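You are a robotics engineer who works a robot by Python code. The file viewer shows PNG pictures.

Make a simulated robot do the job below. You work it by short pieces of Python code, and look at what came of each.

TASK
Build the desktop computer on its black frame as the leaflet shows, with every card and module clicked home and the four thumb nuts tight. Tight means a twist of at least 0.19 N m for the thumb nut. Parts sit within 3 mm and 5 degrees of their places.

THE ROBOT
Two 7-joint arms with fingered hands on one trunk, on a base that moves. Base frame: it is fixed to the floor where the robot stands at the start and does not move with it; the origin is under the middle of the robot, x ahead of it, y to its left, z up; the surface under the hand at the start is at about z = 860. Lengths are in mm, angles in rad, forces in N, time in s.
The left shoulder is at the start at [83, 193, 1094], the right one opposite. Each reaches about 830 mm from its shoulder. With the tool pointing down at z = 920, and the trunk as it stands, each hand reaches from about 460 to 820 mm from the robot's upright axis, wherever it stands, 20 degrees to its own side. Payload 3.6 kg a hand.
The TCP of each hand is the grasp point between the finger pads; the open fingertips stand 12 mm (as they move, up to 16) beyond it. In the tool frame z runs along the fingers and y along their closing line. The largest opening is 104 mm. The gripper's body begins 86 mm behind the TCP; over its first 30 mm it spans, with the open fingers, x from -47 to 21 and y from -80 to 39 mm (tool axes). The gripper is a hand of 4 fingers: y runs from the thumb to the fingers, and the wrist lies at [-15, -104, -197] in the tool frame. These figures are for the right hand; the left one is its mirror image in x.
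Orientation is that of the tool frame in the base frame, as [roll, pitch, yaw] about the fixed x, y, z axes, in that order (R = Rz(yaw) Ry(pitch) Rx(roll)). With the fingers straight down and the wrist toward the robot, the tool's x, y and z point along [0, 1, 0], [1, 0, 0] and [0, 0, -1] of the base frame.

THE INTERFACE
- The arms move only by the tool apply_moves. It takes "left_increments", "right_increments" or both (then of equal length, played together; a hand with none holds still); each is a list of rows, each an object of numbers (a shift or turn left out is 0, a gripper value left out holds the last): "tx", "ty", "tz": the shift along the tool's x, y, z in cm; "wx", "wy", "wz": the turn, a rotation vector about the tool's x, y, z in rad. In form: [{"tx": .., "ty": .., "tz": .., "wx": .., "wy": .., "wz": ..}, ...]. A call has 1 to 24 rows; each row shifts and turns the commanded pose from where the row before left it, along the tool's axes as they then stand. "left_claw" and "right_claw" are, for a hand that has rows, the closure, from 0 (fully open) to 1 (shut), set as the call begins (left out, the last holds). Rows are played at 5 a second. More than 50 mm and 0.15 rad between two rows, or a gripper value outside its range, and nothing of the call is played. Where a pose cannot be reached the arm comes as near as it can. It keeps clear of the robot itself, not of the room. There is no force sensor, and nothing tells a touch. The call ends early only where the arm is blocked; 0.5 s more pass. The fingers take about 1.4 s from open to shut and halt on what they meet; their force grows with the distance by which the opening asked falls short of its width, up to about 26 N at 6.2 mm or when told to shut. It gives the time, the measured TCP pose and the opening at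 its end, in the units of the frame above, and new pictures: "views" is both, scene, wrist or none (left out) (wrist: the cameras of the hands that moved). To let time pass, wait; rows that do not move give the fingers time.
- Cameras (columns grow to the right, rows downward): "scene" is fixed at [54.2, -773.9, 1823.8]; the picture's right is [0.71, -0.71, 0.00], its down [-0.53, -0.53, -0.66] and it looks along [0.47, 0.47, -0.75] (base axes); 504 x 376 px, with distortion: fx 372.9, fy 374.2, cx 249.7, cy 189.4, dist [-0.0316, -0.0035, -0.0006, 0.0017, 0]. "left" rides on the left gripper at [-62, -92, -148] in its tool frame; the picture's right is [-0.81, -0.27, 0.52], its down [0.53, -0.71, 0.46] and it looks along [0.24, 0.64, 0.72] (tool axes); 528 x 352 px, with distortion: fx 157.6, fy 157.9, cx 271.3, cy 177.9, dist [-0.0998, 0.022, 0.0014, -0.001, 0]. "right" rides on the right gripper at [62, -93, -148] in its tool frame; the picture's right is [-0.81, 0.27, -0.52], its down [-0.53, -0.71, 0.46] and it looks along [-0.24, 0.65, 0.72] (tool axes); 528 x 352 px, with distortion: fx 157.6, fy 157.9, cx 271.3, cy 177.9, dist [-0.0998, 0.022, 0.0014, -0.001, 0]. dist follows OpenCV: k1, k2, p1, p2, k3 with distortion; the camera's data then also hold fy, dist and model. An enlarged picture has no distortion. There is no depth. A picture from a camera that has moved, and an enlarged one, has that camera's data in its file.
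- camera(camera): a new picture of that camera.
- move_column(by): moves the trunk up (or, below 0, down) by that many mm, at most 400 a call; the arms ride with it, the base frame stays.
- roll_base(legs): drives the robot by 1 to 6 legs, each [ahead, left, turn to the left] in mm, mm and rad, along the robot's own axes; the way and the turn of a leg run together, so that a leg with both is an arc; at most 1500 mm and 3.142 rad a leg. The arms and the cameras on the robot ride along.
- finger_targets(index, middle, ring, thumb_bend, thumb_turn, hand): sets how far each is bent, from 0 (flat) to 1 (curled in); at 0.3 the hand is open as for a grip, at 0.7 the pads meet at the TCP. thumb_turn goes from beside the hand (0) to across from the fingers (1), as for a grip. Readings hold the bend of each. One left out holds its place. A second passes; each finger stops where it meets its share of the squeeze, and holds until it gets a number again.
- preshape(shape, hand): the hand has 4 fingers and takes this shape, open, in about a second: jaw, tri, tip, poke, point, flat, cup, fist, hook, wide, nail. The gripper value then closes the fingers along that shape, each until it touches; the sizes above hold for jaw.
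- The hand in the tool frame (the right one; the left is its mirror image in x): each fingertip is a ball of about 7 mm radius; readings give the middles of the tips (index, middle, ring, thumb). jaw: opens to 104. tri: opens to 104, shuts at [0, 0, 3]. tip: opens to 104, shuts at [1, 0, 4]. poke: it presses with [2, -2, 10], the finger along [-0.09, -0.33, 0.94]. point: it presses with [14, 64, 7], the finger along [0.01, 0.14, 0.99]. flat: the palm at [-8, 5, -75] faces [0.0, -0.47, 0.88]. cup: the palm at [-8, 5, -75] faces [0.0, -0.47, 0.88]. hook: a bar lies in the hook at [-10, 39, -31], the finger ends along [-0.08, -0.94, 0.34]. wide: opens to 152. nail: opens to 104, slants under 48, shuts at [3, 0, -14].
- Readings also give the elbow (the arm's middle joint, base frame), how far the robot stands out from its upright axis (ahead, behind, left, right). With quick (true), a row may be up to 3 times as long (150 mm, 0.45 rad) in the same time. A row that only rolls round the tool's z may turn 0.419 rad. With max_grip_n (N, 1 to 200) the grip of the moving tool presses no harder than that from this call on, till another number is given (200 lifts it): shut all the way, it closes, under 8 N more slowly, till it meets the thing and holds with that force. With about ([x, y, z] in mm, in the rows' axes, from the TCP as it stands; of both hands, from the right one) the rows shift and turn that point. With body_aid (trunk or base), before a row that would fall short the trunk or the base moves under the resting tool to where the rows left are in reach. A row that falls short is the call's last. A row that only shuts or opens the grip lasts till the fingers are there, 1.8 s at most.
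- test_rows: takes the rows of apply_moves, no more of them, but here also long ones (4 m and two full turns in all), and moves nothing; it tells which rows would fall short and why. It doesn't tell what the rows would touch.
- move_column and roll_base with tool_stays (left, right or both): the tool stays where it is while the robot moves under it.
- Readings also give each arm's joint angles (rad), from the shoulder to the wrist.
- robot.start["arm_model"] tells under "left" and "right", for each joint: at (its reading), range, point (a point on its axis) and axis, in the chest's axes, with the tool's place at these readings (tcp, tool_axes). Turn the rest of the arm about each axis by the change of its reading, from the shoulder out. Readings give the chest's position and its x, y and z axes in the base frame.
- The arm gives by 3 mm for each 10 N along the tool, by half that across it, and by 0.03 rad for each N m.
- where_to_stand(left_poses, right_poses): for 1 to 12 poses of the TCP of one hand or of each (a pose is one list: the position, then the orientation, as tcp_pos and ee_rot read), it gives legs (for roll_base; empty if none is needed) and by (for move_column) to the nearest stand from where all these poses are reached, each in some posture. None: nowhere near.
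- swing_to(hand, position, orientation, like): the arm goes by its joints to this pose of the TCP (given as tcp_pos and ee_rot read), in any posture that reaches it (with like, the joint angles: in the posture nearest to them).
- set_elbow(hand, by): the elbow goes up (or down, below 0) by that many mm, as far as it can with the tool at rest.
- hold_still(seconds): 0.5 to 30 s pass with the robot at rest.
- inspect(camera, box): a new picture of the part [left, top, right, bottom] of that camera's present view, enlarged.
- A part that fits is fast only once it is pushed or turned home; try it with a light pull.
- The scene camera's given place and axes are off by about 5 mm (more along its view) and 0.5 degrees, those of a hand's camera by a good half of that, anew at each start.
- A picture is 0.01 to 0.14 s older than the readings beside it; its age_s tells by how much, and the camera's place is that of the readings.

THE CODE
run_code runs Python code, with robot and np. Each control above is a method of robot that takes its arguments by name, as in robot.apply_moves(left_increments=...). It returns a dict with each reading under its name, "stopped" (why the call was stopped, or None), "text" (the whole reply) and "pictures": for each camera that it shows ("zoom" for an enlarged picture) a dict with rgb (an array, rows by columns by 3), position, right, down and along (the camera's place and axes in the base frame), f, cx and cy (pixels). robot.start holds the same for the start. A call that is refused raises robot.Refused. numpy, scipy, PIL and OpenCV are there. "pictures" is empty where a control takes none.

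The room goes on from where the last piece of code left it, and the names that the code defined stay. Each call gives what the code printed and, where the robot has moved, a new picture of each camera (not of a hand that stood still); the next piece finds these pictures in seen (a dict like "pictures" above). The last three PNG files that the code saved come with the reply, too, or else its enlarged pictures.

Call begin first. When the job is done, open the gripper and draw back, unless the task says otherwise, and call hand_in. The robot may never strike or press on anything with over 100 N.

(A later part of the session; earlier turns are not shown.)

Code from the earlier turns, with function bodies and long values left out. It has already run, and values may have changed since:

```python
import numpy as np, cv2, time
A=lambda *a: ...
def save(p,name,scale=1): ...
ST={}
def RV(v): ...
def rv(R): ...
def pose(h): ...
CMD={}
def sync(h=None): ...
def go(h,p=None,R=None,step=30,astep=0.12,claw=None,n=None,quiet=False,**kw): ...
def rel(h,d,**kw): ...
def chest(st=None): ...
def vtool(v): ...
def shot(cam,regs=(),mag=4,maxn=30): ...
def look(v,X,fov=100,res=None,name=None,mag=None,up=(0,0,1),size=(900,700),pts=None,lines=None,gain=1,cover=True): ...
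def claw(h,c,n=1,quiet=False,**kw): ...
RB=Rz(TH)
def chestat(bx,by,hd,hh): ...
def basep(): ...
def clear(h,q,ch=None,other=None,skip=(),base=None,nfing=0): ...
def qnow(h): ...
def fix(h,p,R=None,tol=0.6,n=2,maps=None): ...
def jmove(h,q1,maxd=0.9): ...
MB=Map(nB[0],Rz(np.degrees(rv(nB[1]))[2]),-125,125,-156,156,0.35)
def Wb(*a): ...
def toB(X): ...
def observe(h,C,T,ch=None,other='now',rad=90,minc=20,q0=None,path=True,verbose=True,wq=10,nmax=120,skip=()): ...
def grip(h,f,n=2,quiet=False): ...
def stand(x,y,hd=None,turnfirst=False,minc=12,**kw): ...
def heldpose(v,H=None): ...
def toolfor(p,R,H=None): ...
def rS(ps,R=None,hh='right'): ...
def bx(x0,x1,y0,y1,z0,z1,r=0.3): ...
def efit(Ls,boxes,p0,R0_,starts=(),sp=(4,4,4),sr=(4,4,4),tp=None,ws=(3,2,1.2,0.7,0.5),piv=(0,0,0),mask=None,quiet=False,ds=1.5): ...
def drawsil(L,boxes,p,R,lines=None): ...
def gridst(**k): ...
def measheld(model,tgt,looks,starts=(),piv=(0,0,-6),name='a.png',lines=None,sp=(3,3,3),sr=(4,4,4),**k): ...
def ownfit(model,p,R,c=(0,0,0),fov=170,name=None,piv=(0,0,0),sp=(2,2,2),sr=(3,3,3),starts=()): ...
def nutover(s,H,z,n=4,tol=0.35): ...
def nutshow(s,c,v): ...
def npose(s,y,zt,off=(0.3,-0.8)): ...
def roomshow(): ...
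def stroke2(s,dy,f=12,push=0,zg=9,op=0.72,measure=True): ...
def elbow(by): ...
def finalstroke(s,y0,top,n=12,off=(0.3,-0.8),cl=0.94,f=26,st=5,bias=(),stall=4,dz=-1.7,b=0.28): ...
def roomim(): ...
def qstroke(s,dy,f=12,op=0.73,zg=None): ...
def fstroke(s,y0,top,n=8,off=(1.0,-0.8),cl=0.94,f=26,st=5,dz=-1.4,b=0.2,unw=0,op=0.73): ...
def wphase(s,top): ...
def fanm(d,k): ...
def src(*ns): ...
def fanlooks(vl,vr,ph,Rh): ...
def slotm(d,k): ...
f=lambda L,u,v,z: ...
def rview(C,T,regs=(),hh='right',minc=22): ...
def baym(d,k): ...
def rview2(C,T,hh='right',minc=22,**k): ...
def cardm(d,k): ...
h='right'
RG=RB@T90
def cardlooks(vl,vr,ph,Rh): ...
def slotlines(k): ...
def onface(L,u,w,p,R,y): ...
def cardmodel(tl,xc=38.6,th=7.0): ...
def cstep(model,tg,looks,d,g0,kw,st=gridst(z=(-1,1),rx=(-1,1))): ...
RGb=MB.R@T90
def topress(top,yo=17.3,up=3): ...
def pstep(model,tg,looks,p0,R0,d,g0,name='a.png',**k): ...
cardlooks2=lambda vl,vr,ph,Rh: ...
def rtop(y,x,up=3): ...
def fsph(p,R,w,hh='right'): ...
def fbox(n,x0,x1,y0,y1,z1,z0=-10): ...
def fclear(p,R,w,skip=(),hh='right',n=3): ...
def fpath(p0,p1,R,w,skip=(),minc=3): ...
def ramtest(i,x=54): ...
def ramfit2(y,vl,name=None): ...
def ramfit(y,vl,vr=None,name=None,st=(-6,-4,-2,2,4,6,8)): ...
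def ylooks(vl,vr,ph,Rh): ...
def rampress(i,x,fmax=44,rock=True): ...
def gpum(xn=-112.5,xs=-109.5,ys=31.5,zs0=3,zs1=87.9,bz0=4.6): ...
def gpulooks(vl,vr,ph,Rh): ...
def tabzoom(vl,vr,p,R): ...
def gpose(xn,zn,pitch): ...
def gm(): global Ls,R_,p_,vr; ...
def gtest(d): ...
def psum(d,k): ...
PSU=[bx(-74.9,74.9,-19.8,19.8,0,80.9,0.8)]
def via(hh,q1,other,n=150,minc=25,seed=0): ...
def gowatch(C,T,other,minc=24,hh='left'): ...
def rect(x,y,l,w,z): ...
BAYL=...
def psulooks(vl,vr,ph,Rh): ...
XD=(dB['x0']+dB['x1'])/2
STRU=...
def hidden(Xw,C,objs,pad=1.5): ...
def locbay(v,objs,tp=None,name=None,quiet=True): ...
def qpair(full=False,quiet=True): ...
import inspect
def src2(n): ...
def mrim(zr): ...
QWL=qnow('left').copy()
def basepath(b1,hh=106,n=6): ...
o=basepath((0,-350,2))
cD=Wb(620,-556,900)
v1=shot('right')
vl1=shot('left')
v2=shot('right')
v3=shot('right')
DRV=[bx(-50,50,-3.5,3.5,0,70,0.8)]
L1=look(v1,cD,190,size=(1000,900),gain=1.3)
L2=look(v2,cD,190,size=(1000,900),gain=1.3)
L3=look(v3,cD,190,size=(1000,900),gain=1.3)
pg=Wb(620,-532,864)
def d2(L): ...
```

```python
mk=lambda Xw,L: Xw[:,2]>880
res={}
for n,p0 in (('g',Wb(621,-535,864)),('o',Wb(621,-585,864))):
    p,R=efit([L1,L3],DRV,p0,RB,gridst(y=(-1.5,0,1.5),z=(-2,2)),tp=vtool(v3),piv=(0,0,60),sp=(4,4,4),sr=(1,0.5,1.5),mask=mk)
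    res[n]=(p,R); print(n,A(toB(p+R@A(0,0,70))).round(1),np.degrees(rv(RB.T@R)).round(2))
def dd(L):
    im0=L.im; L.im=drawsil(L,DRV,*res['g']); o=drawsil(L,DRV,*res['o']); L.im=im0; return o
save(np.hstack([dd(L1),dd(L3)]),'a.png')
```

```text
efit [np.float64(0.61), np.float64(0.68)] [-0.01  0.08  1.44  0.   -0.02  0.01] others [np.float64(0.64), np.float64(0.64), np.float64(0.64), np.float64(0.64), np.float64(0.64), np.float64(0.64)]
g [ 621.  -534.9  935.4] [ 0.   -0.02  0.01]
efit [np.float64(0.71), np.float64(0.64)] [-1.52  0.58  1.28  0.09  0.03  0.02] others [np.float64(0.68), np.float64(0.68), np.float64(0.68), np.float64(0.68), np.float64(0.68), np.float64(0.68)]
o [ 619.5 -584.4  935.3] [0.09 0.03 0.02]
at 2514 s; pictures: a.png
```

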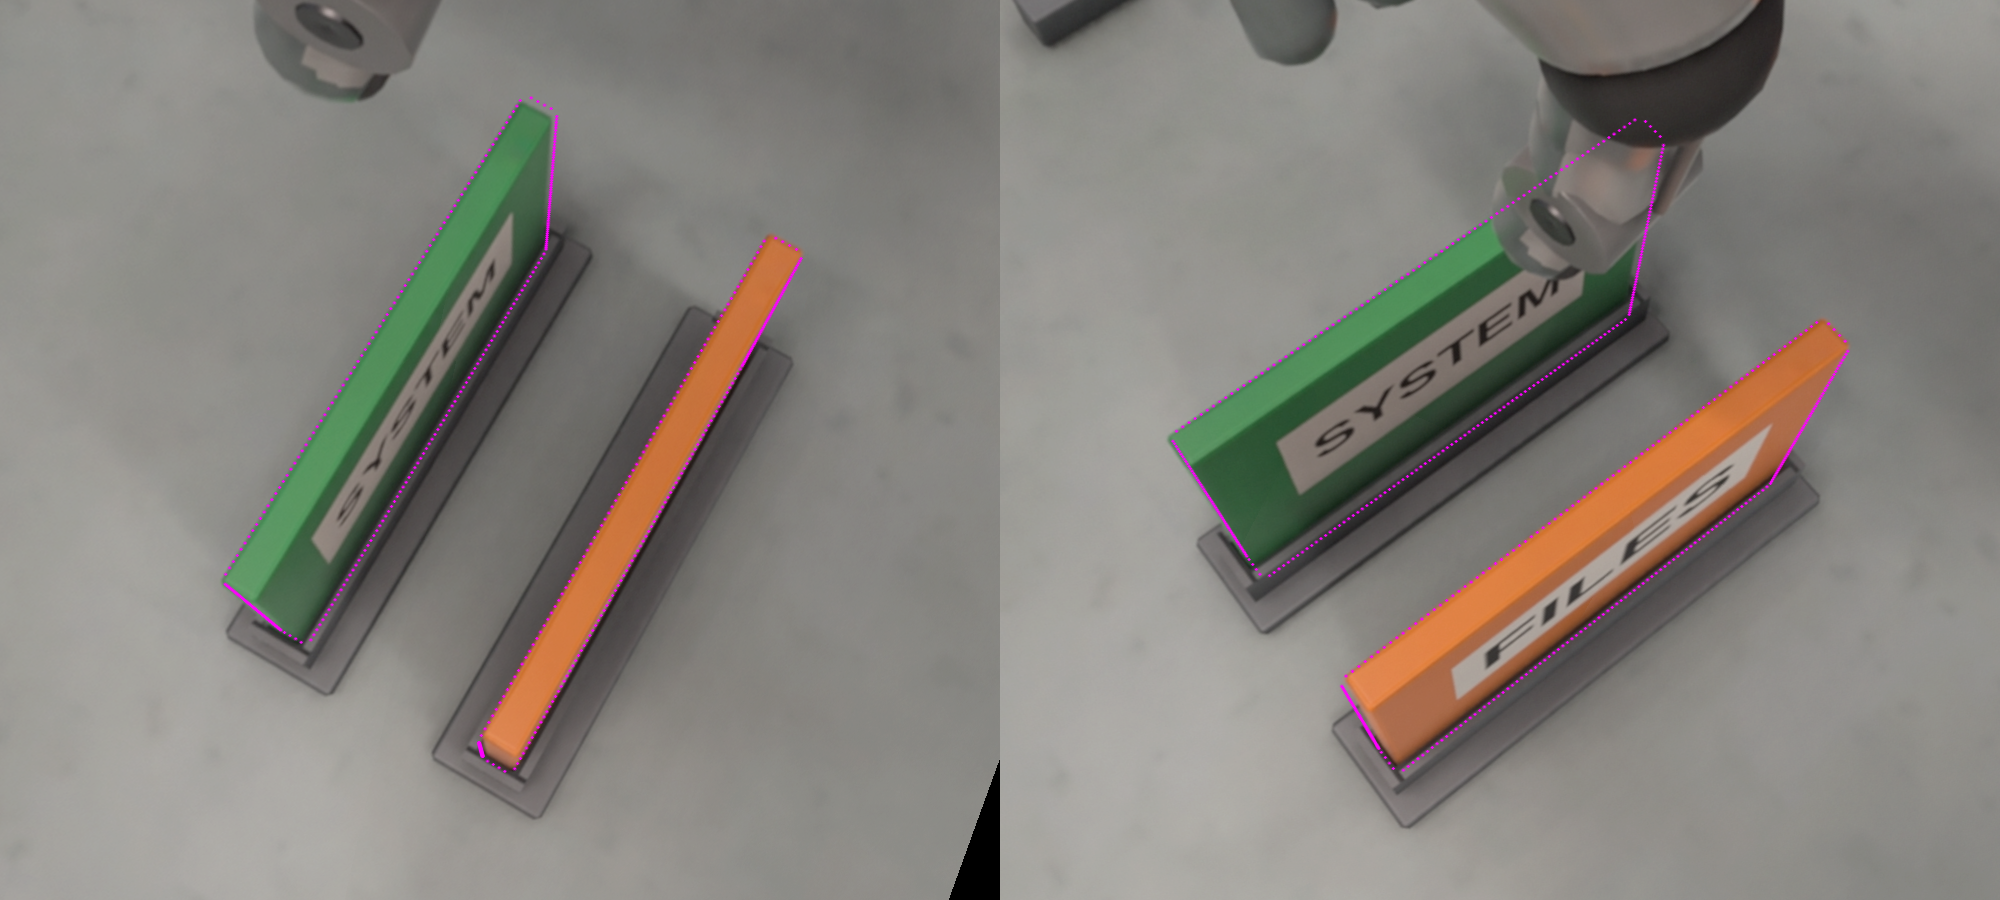

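```python
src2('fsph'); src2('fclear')
YG,YO=-239.8,-271.7
for dep in (6,9,12,15):
    for tl in (0,8,15):
        Rt=RV(MB.R@A(np.radians(tl),0,0))@RGb
        p=MB.W(A(XD,YG,59.9-dep))
        print(dep,tl,fclear(p,Rt,5,n=1),fclear(p,Rt,12,n=1), (MB.R.T@Rt@A(0,0,-1)).round(2))
```

```text
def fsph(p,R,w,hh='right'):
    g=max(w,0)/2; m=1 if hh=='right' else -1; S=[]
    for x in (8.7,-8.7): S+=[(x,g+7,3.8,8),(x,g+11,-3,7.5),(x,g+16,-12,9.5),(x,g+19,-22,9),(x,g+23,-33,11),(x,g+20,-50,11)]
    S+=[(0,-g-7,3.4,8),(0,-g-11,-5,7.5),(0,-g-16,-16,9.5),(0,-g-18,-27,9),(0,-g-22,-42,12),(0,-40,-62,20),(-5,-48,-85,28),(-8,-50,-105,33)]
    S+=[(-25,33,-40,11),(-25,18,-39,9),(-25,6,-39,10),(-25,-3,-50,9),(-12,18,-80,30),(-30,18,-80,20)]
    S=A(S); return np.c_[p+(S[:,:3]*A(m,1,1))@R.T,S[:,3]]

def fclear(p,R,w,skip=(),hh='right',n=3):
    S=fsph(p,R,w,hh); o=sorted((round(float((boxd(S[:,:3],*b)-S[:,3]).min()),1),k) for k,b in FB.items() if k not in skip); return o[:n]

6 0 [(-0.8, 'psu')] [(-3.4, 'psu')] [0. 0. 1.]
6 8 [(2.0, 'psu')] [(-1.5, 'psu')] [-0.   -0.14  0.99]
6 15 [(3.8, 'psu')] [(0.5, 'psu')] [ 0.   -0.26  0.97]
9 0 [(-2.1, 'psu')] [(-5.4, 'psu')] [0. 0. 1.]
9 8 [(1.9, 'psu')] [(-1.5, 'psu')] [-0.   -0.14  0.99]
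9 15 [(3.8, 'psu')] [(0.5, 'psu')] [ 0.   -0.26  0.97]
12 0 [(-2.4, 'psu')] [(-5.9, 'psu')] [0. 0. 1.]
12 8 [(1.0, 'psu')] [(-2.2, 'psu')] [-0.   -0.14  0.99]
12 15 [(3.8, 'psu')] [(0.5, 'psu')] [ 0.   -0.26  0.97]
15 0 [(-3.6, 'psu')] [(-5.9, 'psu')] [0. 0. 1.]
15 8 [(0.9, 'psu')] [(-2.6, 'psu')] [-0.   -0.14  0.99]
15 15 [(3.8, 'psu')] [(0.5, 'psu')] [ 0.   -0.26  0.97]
at 2514 s; pictures: none, as the robot has not moved
```

```python
claw(h,0.74,n=1)
pg,Rg=res['g']; pg=Wb(620.3,-534.9,864.5)
go(h,pg+A(0,0,70+22),RG,step=15,quiet=True); fix(h,pg+A(0,0,70+22),RG) if False else None
v4=shot('right'); L4=look(v4,cD,190,size=(1000,900),gain=1.3)
p,R=efit([L1,L3,L4],DRV,pg,RB,gridst(y=(-1,1),z=(-1,1),x=(-1,1)),tp=vtool(v4),piv=(0,0,60),sp=(4,4,4),sr=(1,0.5,1.5),mask=mk)
print(A(toB(p+R@A(0,0,70))).round(1),np.degrees(rv(RB.T@R)).round(2))
pt,Rt=vtool(v4); print('tool',A(toB(pt)).round(1),np.degrees(rv(Rt@RG.T)).round(2))
save(drawsil(L4,DRV,p,R),'a.png')
```

```text
right claw 0.74 w 24.3 [[9.3, 19.9, 4.0], [-8.8, 20.0, 4.3], [-25.2, -6.7, -55.9], [0.2, -20.2, 3.0]] [0.59, 0.6, 0.95, 0.61, 1.0] 
efit [np.float64(0.64), np.float64(0.34), np.float64(0.68)] [ 0.24  0.54 -1.61 -0.02 -0.02  0.  ] others [np.float64(0.55), np.float64(0.55), np.float64(0.55), np.float64(0.55), np.float64(0.55), np.float64(0.55)]
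[ 620.5 -534.4  932.9] [-0.02 -0.02  0.  ]
tool [ 620.8 -536.5  956.9] [-0.12  0.08  0.06]
at 2516 s; pictures: scene, right, a.png
```

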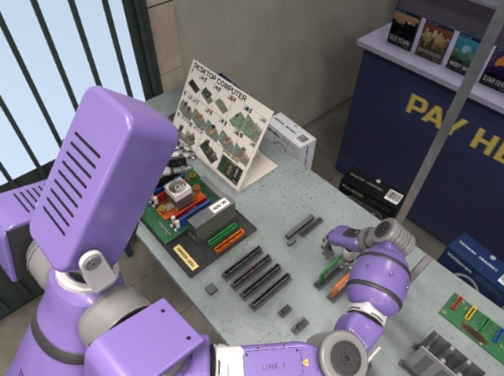

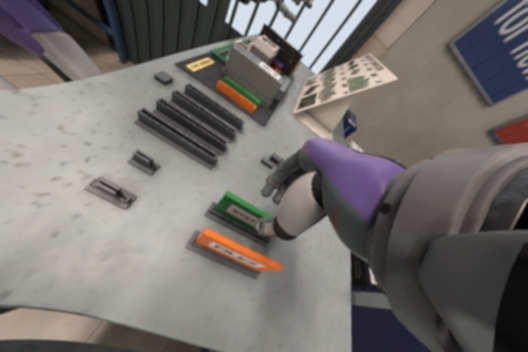

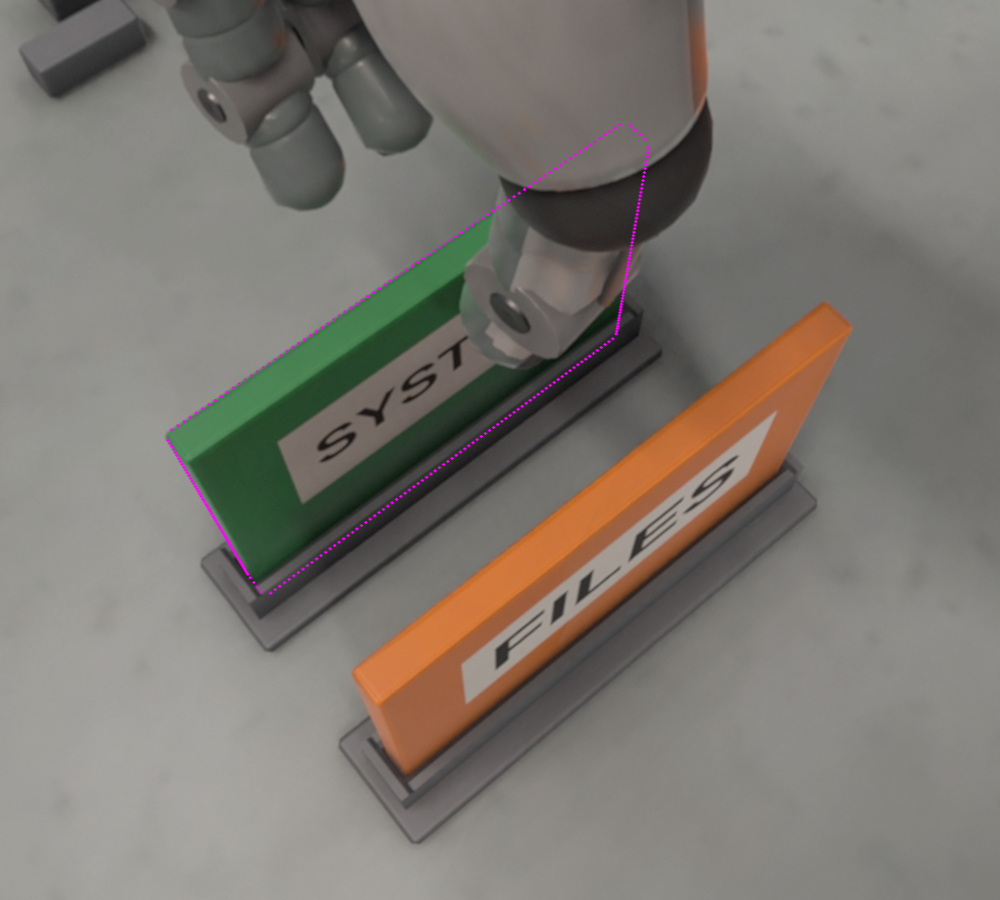

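```python
pg,Rg=p,R
tgt=pg+A(0,0,70-7)
go(h,CMD[h][0]+(tgt+A(0,0,8)-pt),None,step=8,quiet=True)
for i in range(2):
    pt=pose(h)[0]; go(h,CMD[h][0]+(tgt-pt),None,step=5,quiet=True); print((RB.T@(pose(h)[0]-tgt)).round(2))
claw(h,0.88,n=2)
grip(h,10,n=3)
p,R,v=ownfit(DRV,pg,Rg,c=(0,0,40),fov=150,name='a.png',piv=(0,0,63),starts=gridst(rx=(-1,1),y=(-1,1)))
```

```text
[ 0.69  0.43 -2.19]
[ 0.29 -1.1   1.71]
right claw 0.88 w 11.5 [[9.4, 13.8, 4.4], [-9.2, 12.9, 4.1], [-24.7, -7.4, -54.7], [0.0, -12.4, 3.0]] [0.65, 0.65, 0.95, 0.66, 1.0] 
right claw 1.0 w 1.8 [[8.8, 7.0, 5.0], [-8.7, 8.1, 3.7], [-24.6, -5.2, -65.0], [-0.3, -10.8, 3.7]] [0.68, 0.7, 1.0, 0.68, 1.0] 
t2521 in tool [-0.86 -0.78  2.37] rot in bench [-1.93  0.12  0.09] w 1.8 [[8.8, 7.0, 5.0], [-8.7, 8.1, 3.7], [-0.3, -10.8, 3.7]]
at 2521 s; pictures: scene, right, a.png
```

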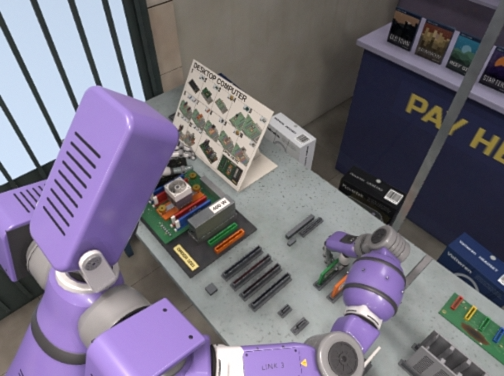

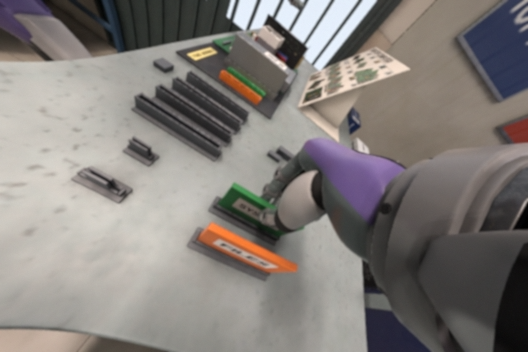

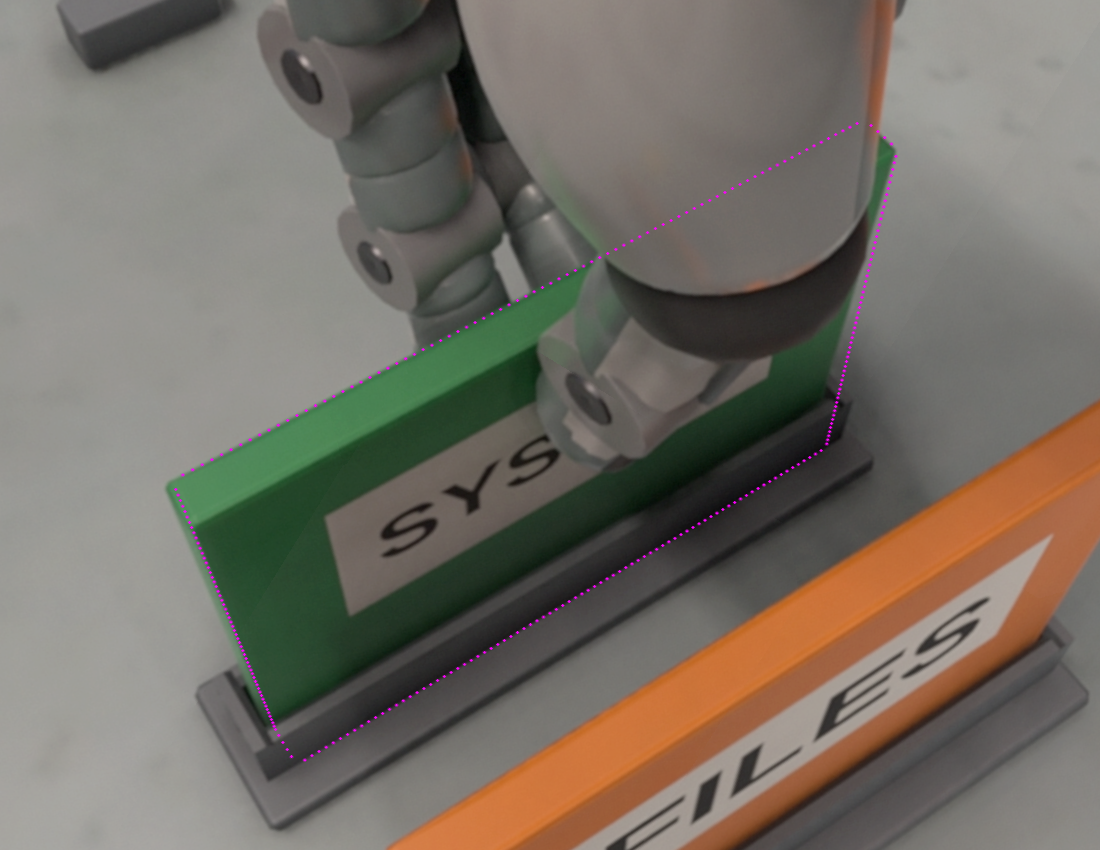

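```python
rel(h,(0,0,24),step=4,quiet=True); rel(h,(0,0,40),step=8,quiet=True)
v=shot('right'); ph,Rh=heldpose(v)
p,R,v=ownfit(DRV,ph,Rh,c=(0,0,40),fov=150,name='a.png',piv=(0,0,63),starts=gridst(rx=(-3,-1,1,3),y=(-1,1),x=(-1,1)))
vl=shot('left'); Ll=look(vl,p+R@A(0,0,35),170,size=(900,850),gain=1.4); save(drawsil(Ll,DRV,p,R),'b.png')
```

```text
t2524 in tool [ 0.06 -0.49  2.28] rot in bench [-1.56 -1.    1.68] w 1.8 [[8.8, 7.0, 5.0], [-8.7, 8.1, 3.7], [-0.3, -10.8, 3.7]]
at 2524 s; pictures: scene, right, a.png, b.png
```

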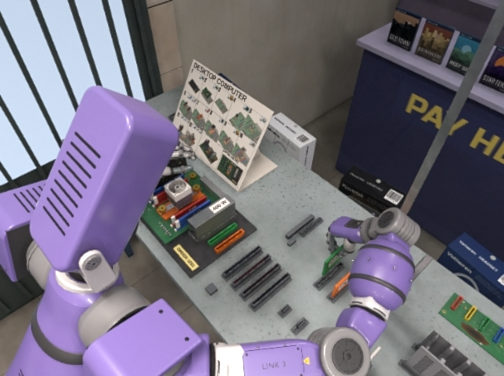

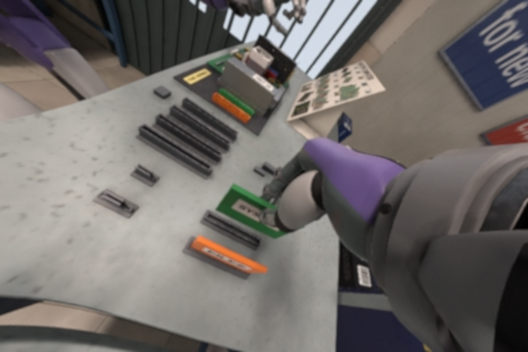

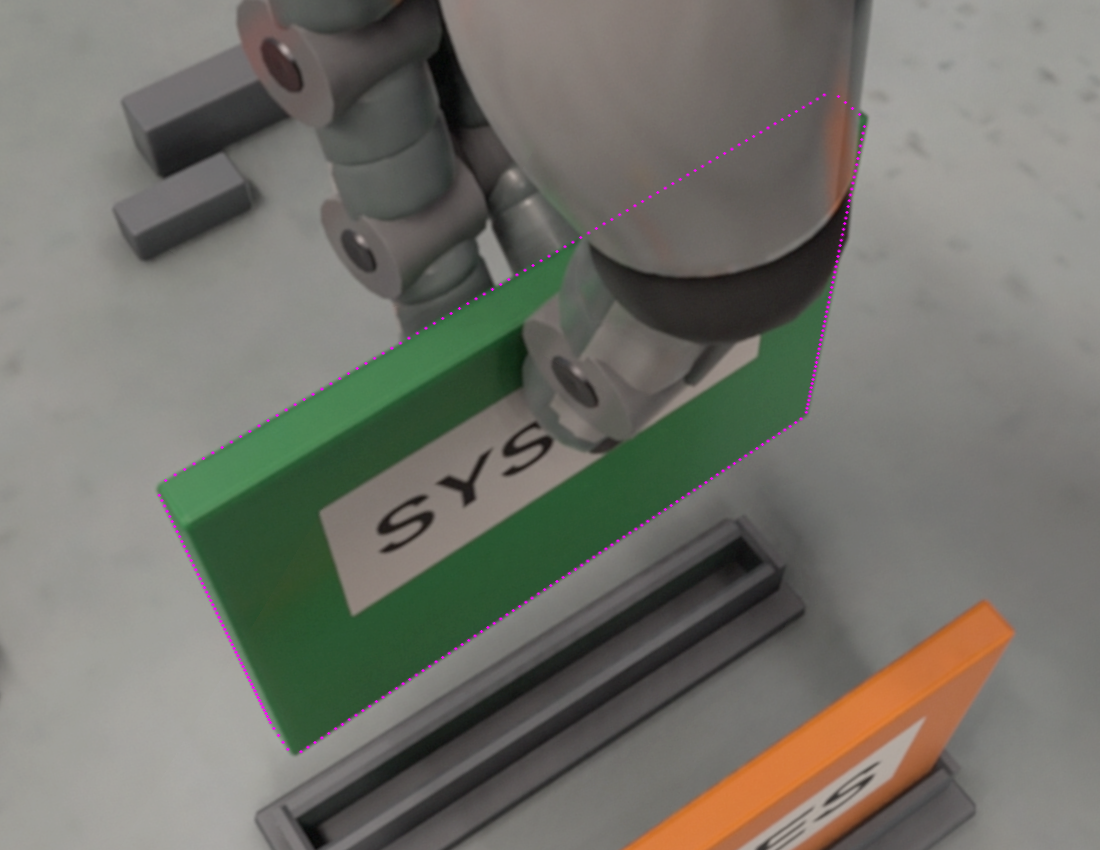

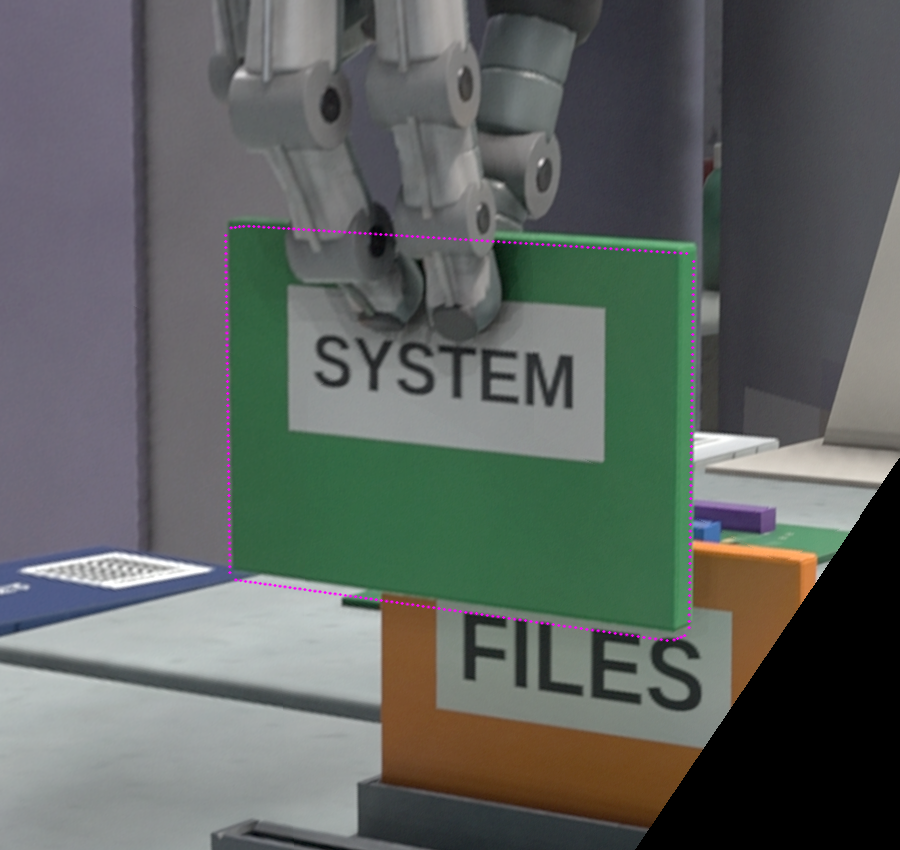

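```python
rel(h,(0,0,30),step=10,quiet=True)
o=basepath((-115,-245,4)); print(o)
if min(min(a[0],b[0]) for a,b in o)>25: stand(-115,-245,4); sync(); print(basep(),pose('right')[0])
HM=DRV
tgG=(MB.W(A(XD,YG,-10.1)),MB.R); tgO=(MB.W(A(XD,YO,-10.1)),MB.R)
v=shot('right'); ph,Rh=heldpose(v)
p,R,v=ownfit(DRV,ph,Rh,c=(0,0,40),fov=150,name='a.png',piv=(0,0,63),starts=gridst(rx=(-2,0,2),y=(-1,1)))
```

```text
[[(37, 'gpu'), (77, 'drives')], [(51, 'gpu'), (80, 'drives')], [(65, 'gpu'), (81, 'drives')], [(71, 'gpu'), (88, 'drives')], [(71, 'gpu'), (105, 'drives')], [(70, 'gpu'), (111, 'low')]]
base [-114.5   -246.9      3.782] t 2527.2 out [632.0, 260.0, 498.0, 465.0] 
[-114.5   -246.9      3.782] [ 475.9 -438.8 1022.8]
t2527 in tool [ 0.23 -0.43  2.22] rot in bench [-1.88 -0.1   4.28] w 2.0 [[9.2, 6.4, 4.7], [-8.7, 8.1, 3.7], [-0.3, -10.8, 3.7]]
at 2527 s; pictures: scene, right, left, a.png
```

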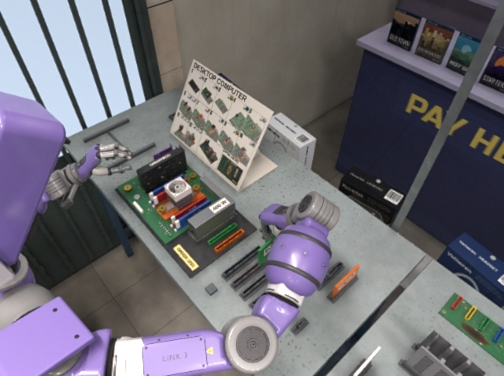

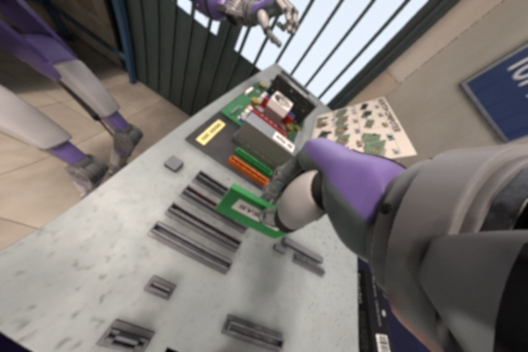

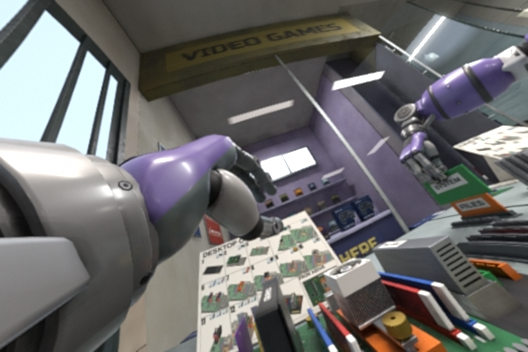

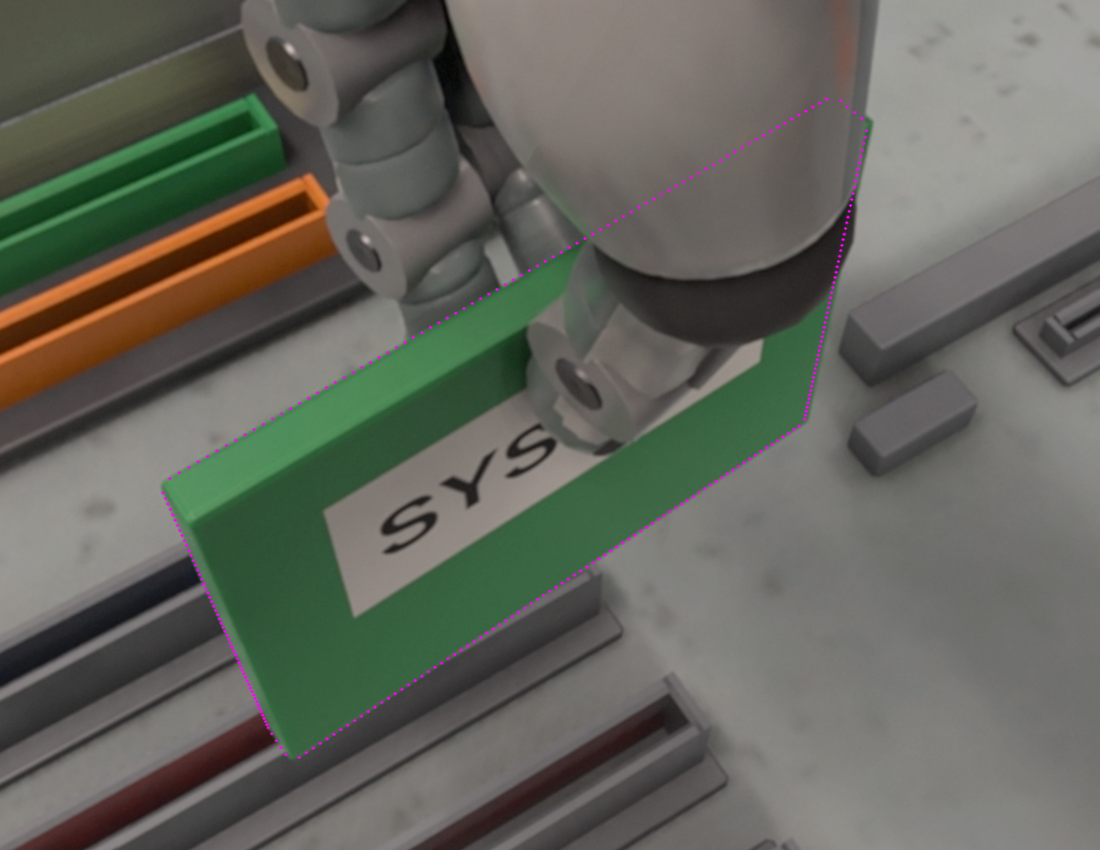

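```python
pT,RT=toolfor(tgG[0]+MB.R@A(0,-12,62),tgG[1])
print((MB.R.T@(pT-MB.p)).round(1),np.degrees(rv(RT@RGb.T)).round(2), fclear(pT,RT,3))
go(h,A(pT[0],pT[1]-20,CMD[h][0][2]),RT,step=20,quiet=True); go(h,pT,RT,step=15,quiet=True); sync()
p1,_=toolfor(*tgG); p2,_=toolfor(*tgO)
other=rS([pT,p1,p1+A(0,0,30),p2,p2+A(0,0,40)],RT)
o=observe('left',MB.W(A(-188,-232,70)),MB.W(A(0,-245,25)),other=other,minc=24,verbose=False,path=False)
for x in o[:3]: print('cam',(MB.R.T@(x[4]-MB.p)).round(),x[1].round(2),x[5])
print(clear('left',QWL,chest(),other))
```

```text
[  29.8 -251.4  117.1] [ 1.74  0.02 -2.18] [(44.5, 'psu'), (119.9, 'ram3'), (130.7, 'io')]
cam [-188. -232.   70.] [ 0.49  0.24 -0.72  2.07 -1.61 -0.74  1.14] (np.float64(47.829507311841525), 'psuin')
cam [-190. -211.   78.] [ 0.52  0.25 -0.64  2.13 -1.11 -0.52  0.62] (np.float64(29.653860230902538), 'other')
cam [-210. -233.   87.] [ 0.46  0.12 -0.61  2.18 -0.7  -0.3  -0.04] (np.float64(33.51493137296809), 'other')
(np.float64(23.253933052054037), 'other')
at 2530 s; pictures: scene, right
```

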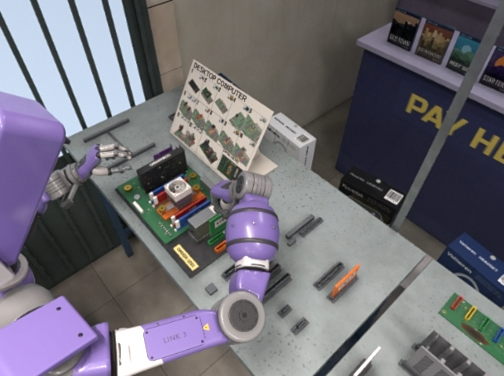

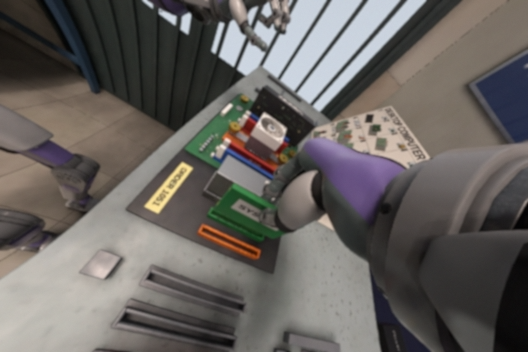

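```python
Q,c=via('left',o[0][1],rS([CMD[h][0]],CMD[h][1]),minc=35); print(len(Q),c); assert c[0]>25
for q in Q: assert jmove('left',q)
sync(); QWL2=qnow('left').copy(); QPATH=Q
print(STRU if len(str(STRU))<1500 else len(STRU))
vl,vr=qpair(quiet=False)
```

```text
2 (np.float64(47.829507311841525), 'psuin')
l t2533 p [ 411.7  -16.1 1248.9] err [ 0.6 -0.4  0.5] [0.  0.2 0.1] w 28.3 q [ 1.36  1.03 -1.09  2.32 -1.   -1.23  1.55] 
l t2535 p [ 392.3 -164.3 1031.3] err [-0.   0.4 -0.1] [-0.1  0.1  0.2] w 28.3 q [ 0.49  0.23 -0.72  2.07 -1.61 -0.74  1.14] 
[(array([  29.285, -191.719,    0.657]), array([78.124, 23.714, 10.757]), 0.05), (array([  29.544, -239.77 ,   -2.335]), array([53.313,  6.795,  7.766]), 0.05), (array([  29.544, -271.675,   -2.335]), array([53.313,  6.795,  7.766]), 0.05)]
efit [np.float64(0.65)] [-0.25 -0.17  0.2  -0.14 -0.    0.11] others [np.float64(0.65), np.float64(0.65), np.float64(0.65), np.float64(0.65), np.float64(0.65), np.float64(0.65)]
right cam shift [ 0.26  0.15 -0.19] [ 0.14 -0.   -0.11]
efit [np.float64(0.65)] [-0.32  0.01 -0.16  0.02  0.08 -0.03] others [np.float64(0.65), np.float64(0.64), np.float64(0.64), np.float64(0.64), np.float64(0.64), np.float64(0.64)]
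left cam shift [ 0.32 -0.03  0.16] [-0.03 -0.08  0.03]
at 2535 s; pictures: scene, left, b.png, c.png
```

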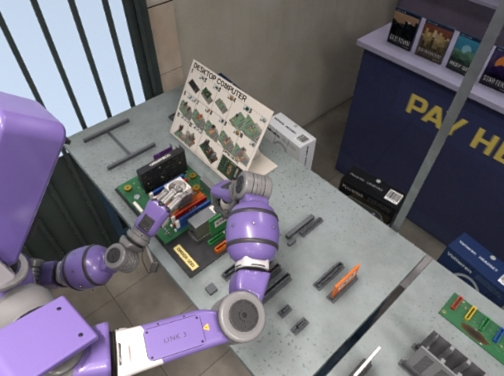

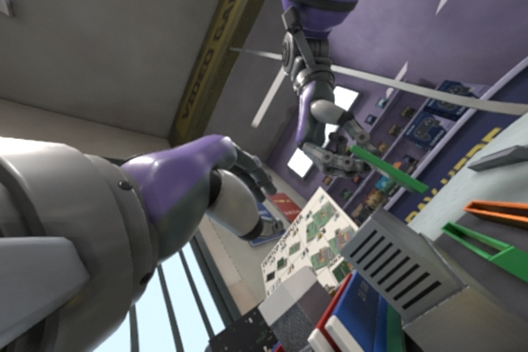

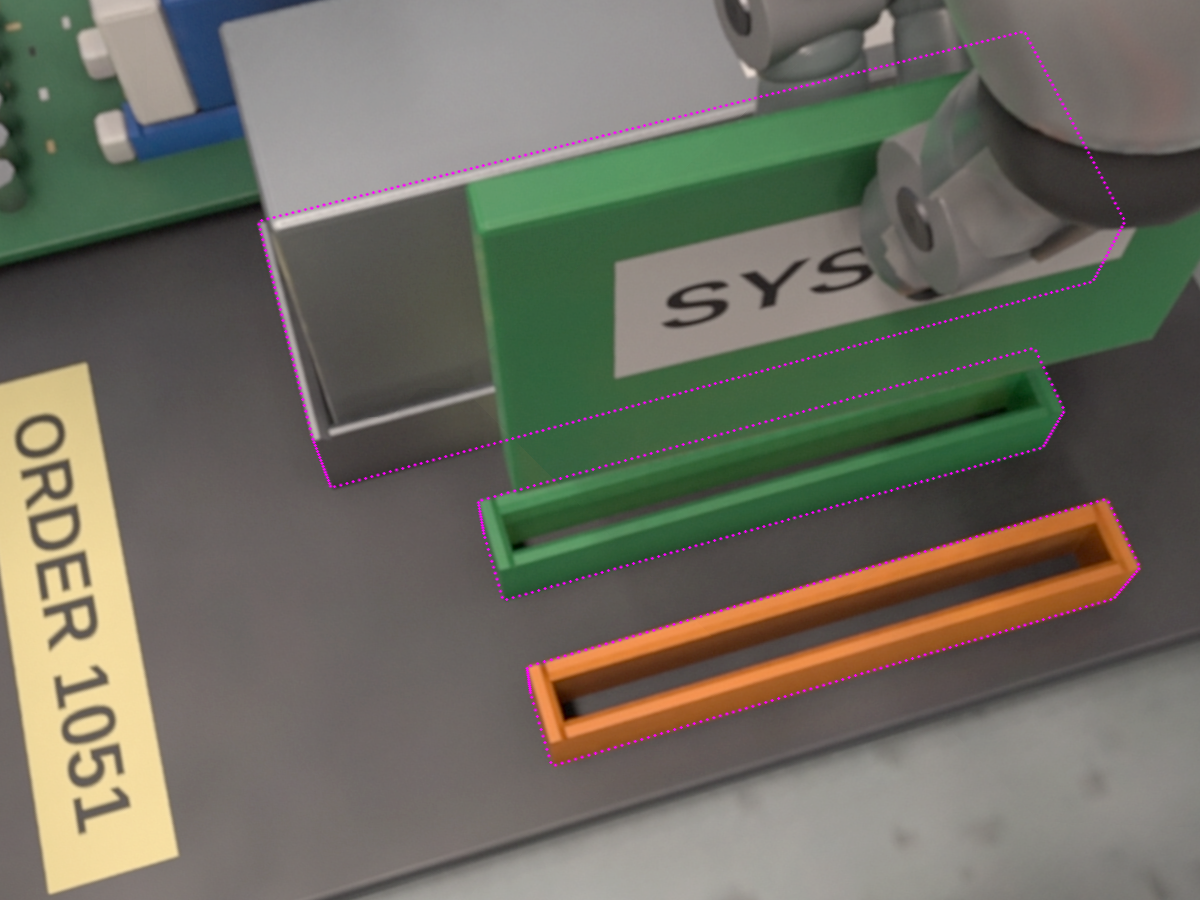

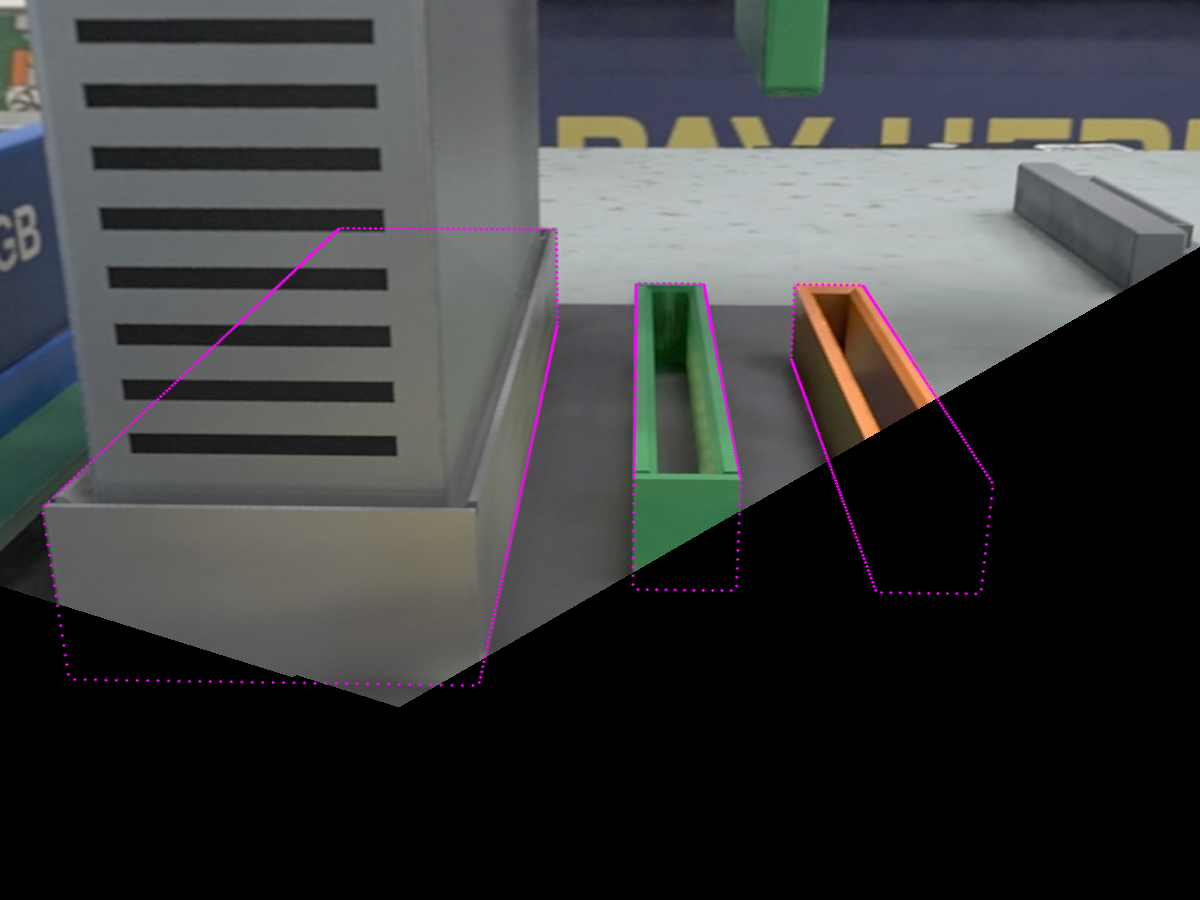

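```python
def drvlooks(vl,vr,ph,Rh): return [look(vl,ph+Rh@A(-30,0,26),115,size=(700,950),gain=1.3),look(vr,ph+Rh@A(-4,-4,24),165,size=(1200,950),gain=1.4)]
kwD=dict(piv=(0,0,61),sp=(2,2,2),sr=(2.5,2.5,2.5),lines=BAYL)
stD=gridst(rx=(-1,0,1),y=(-0.8,0.8))
p,R,vr,Ls=measheld(DRV,tgG,drvlooks,gridst(rx=(-2,0,2),y=(-1.5,0,1.5),z=(-1.5,1)),**kwD)
```

```text
efit [np.float64(0.64), np.float64(0.56)] [ 0.21 -0.96  1.51 -0.05 -0.17 -1.88] others [np.float64(0.6), np.float64(0.59), np.float64(0.59), np.float64(0.59), np.float64(0.59), np.float64(0.59)]
  off [ -0.36 -12.88  61.89] rot [ 0.17 -0.18 -1.83] give [0.66 0.46 1.21] w 2.5 t2535
at 2535 s; pictures: a.png
```

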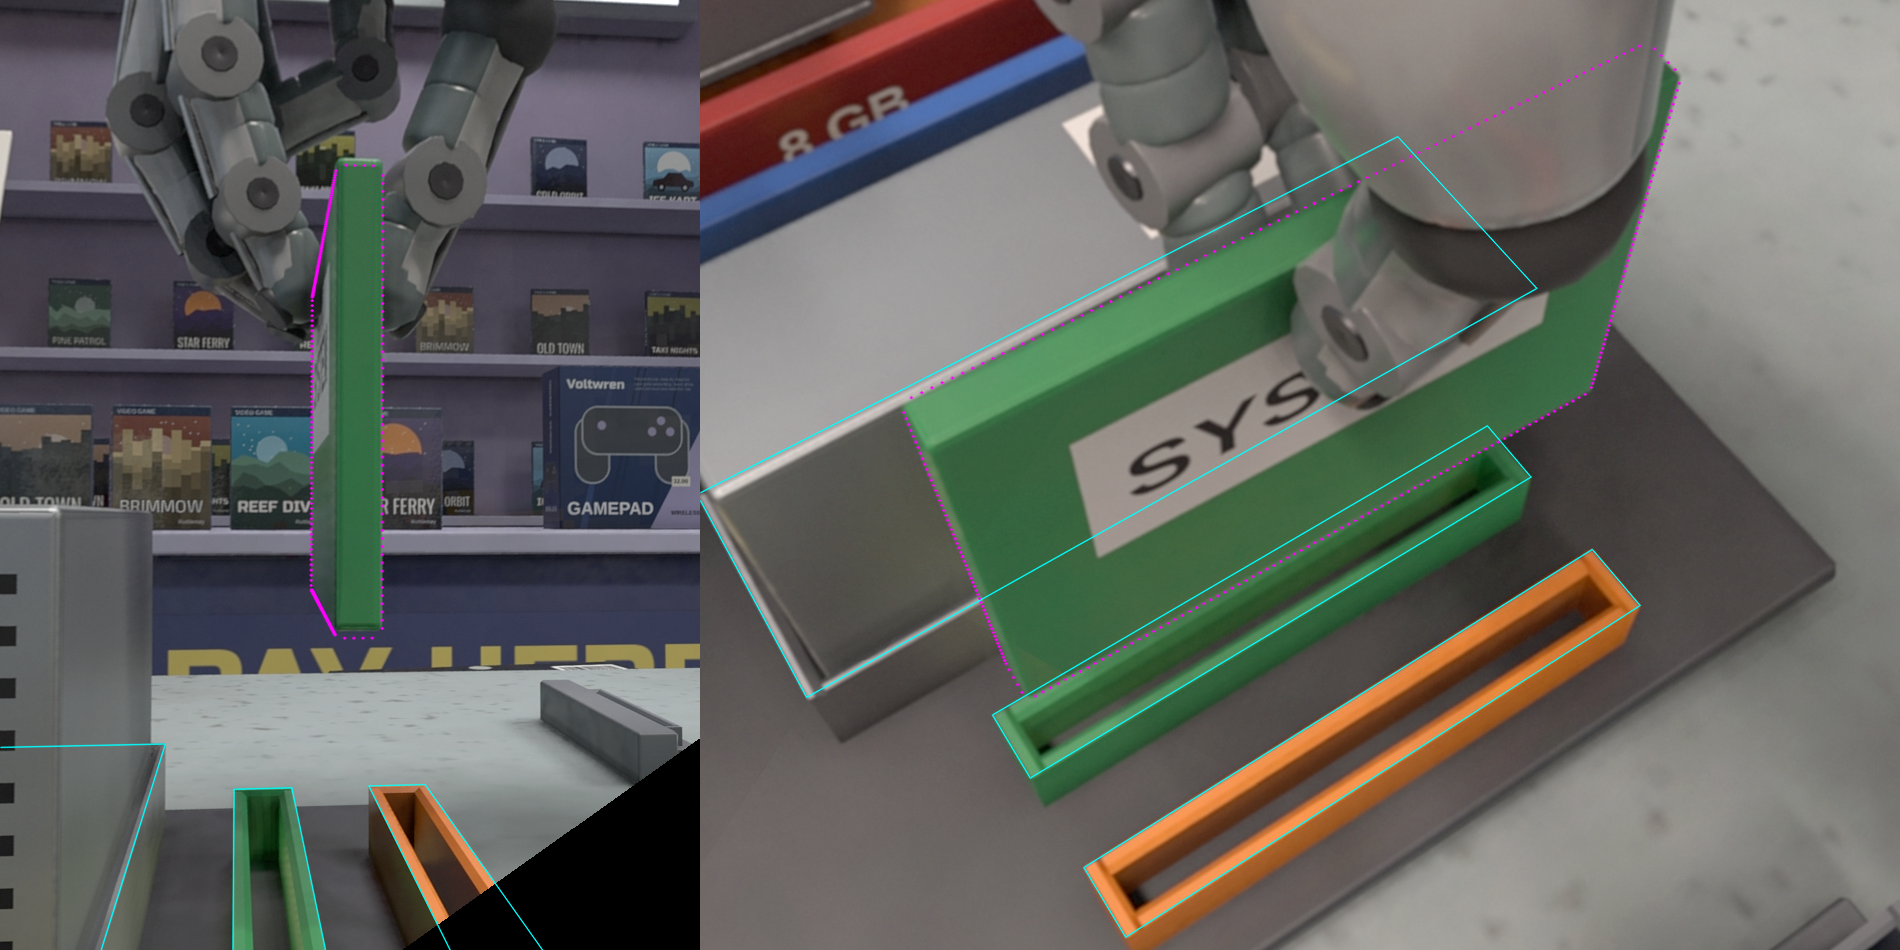

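```python
vl=Ls[0].v
L=look(vl,p+R@A(0,12,72),90,size=(1000,1000),gain=1.5)
lines=[]
for x,col in ((9,(255,255,0)),(-9,(0,255,255))):
    lines.append((A([p+R@A(x,28.1,z) for z in (50,110)]),col))
for z in range(55,101,5): lines.append((A([p+R@A(9,y,z) for y in (24,28.1 if z%10 else 34)]),(255,0,0)))
save(drawsil(L,DRV,p,R,lines),'a.png'); pt,Rt=vtool(vr); print((R.T@(pt-p)).round(1),ST['right_fingertips'])
```

```text
[ 0.   1.4 63.7] [[7.9, 6.9, 3.7], [-10.3, 6.5, 3.1], [-25.1, -3.9, -65.2], [-0.3, -10.8, 3.7]]
at 2535 s; pictures: a.png
```

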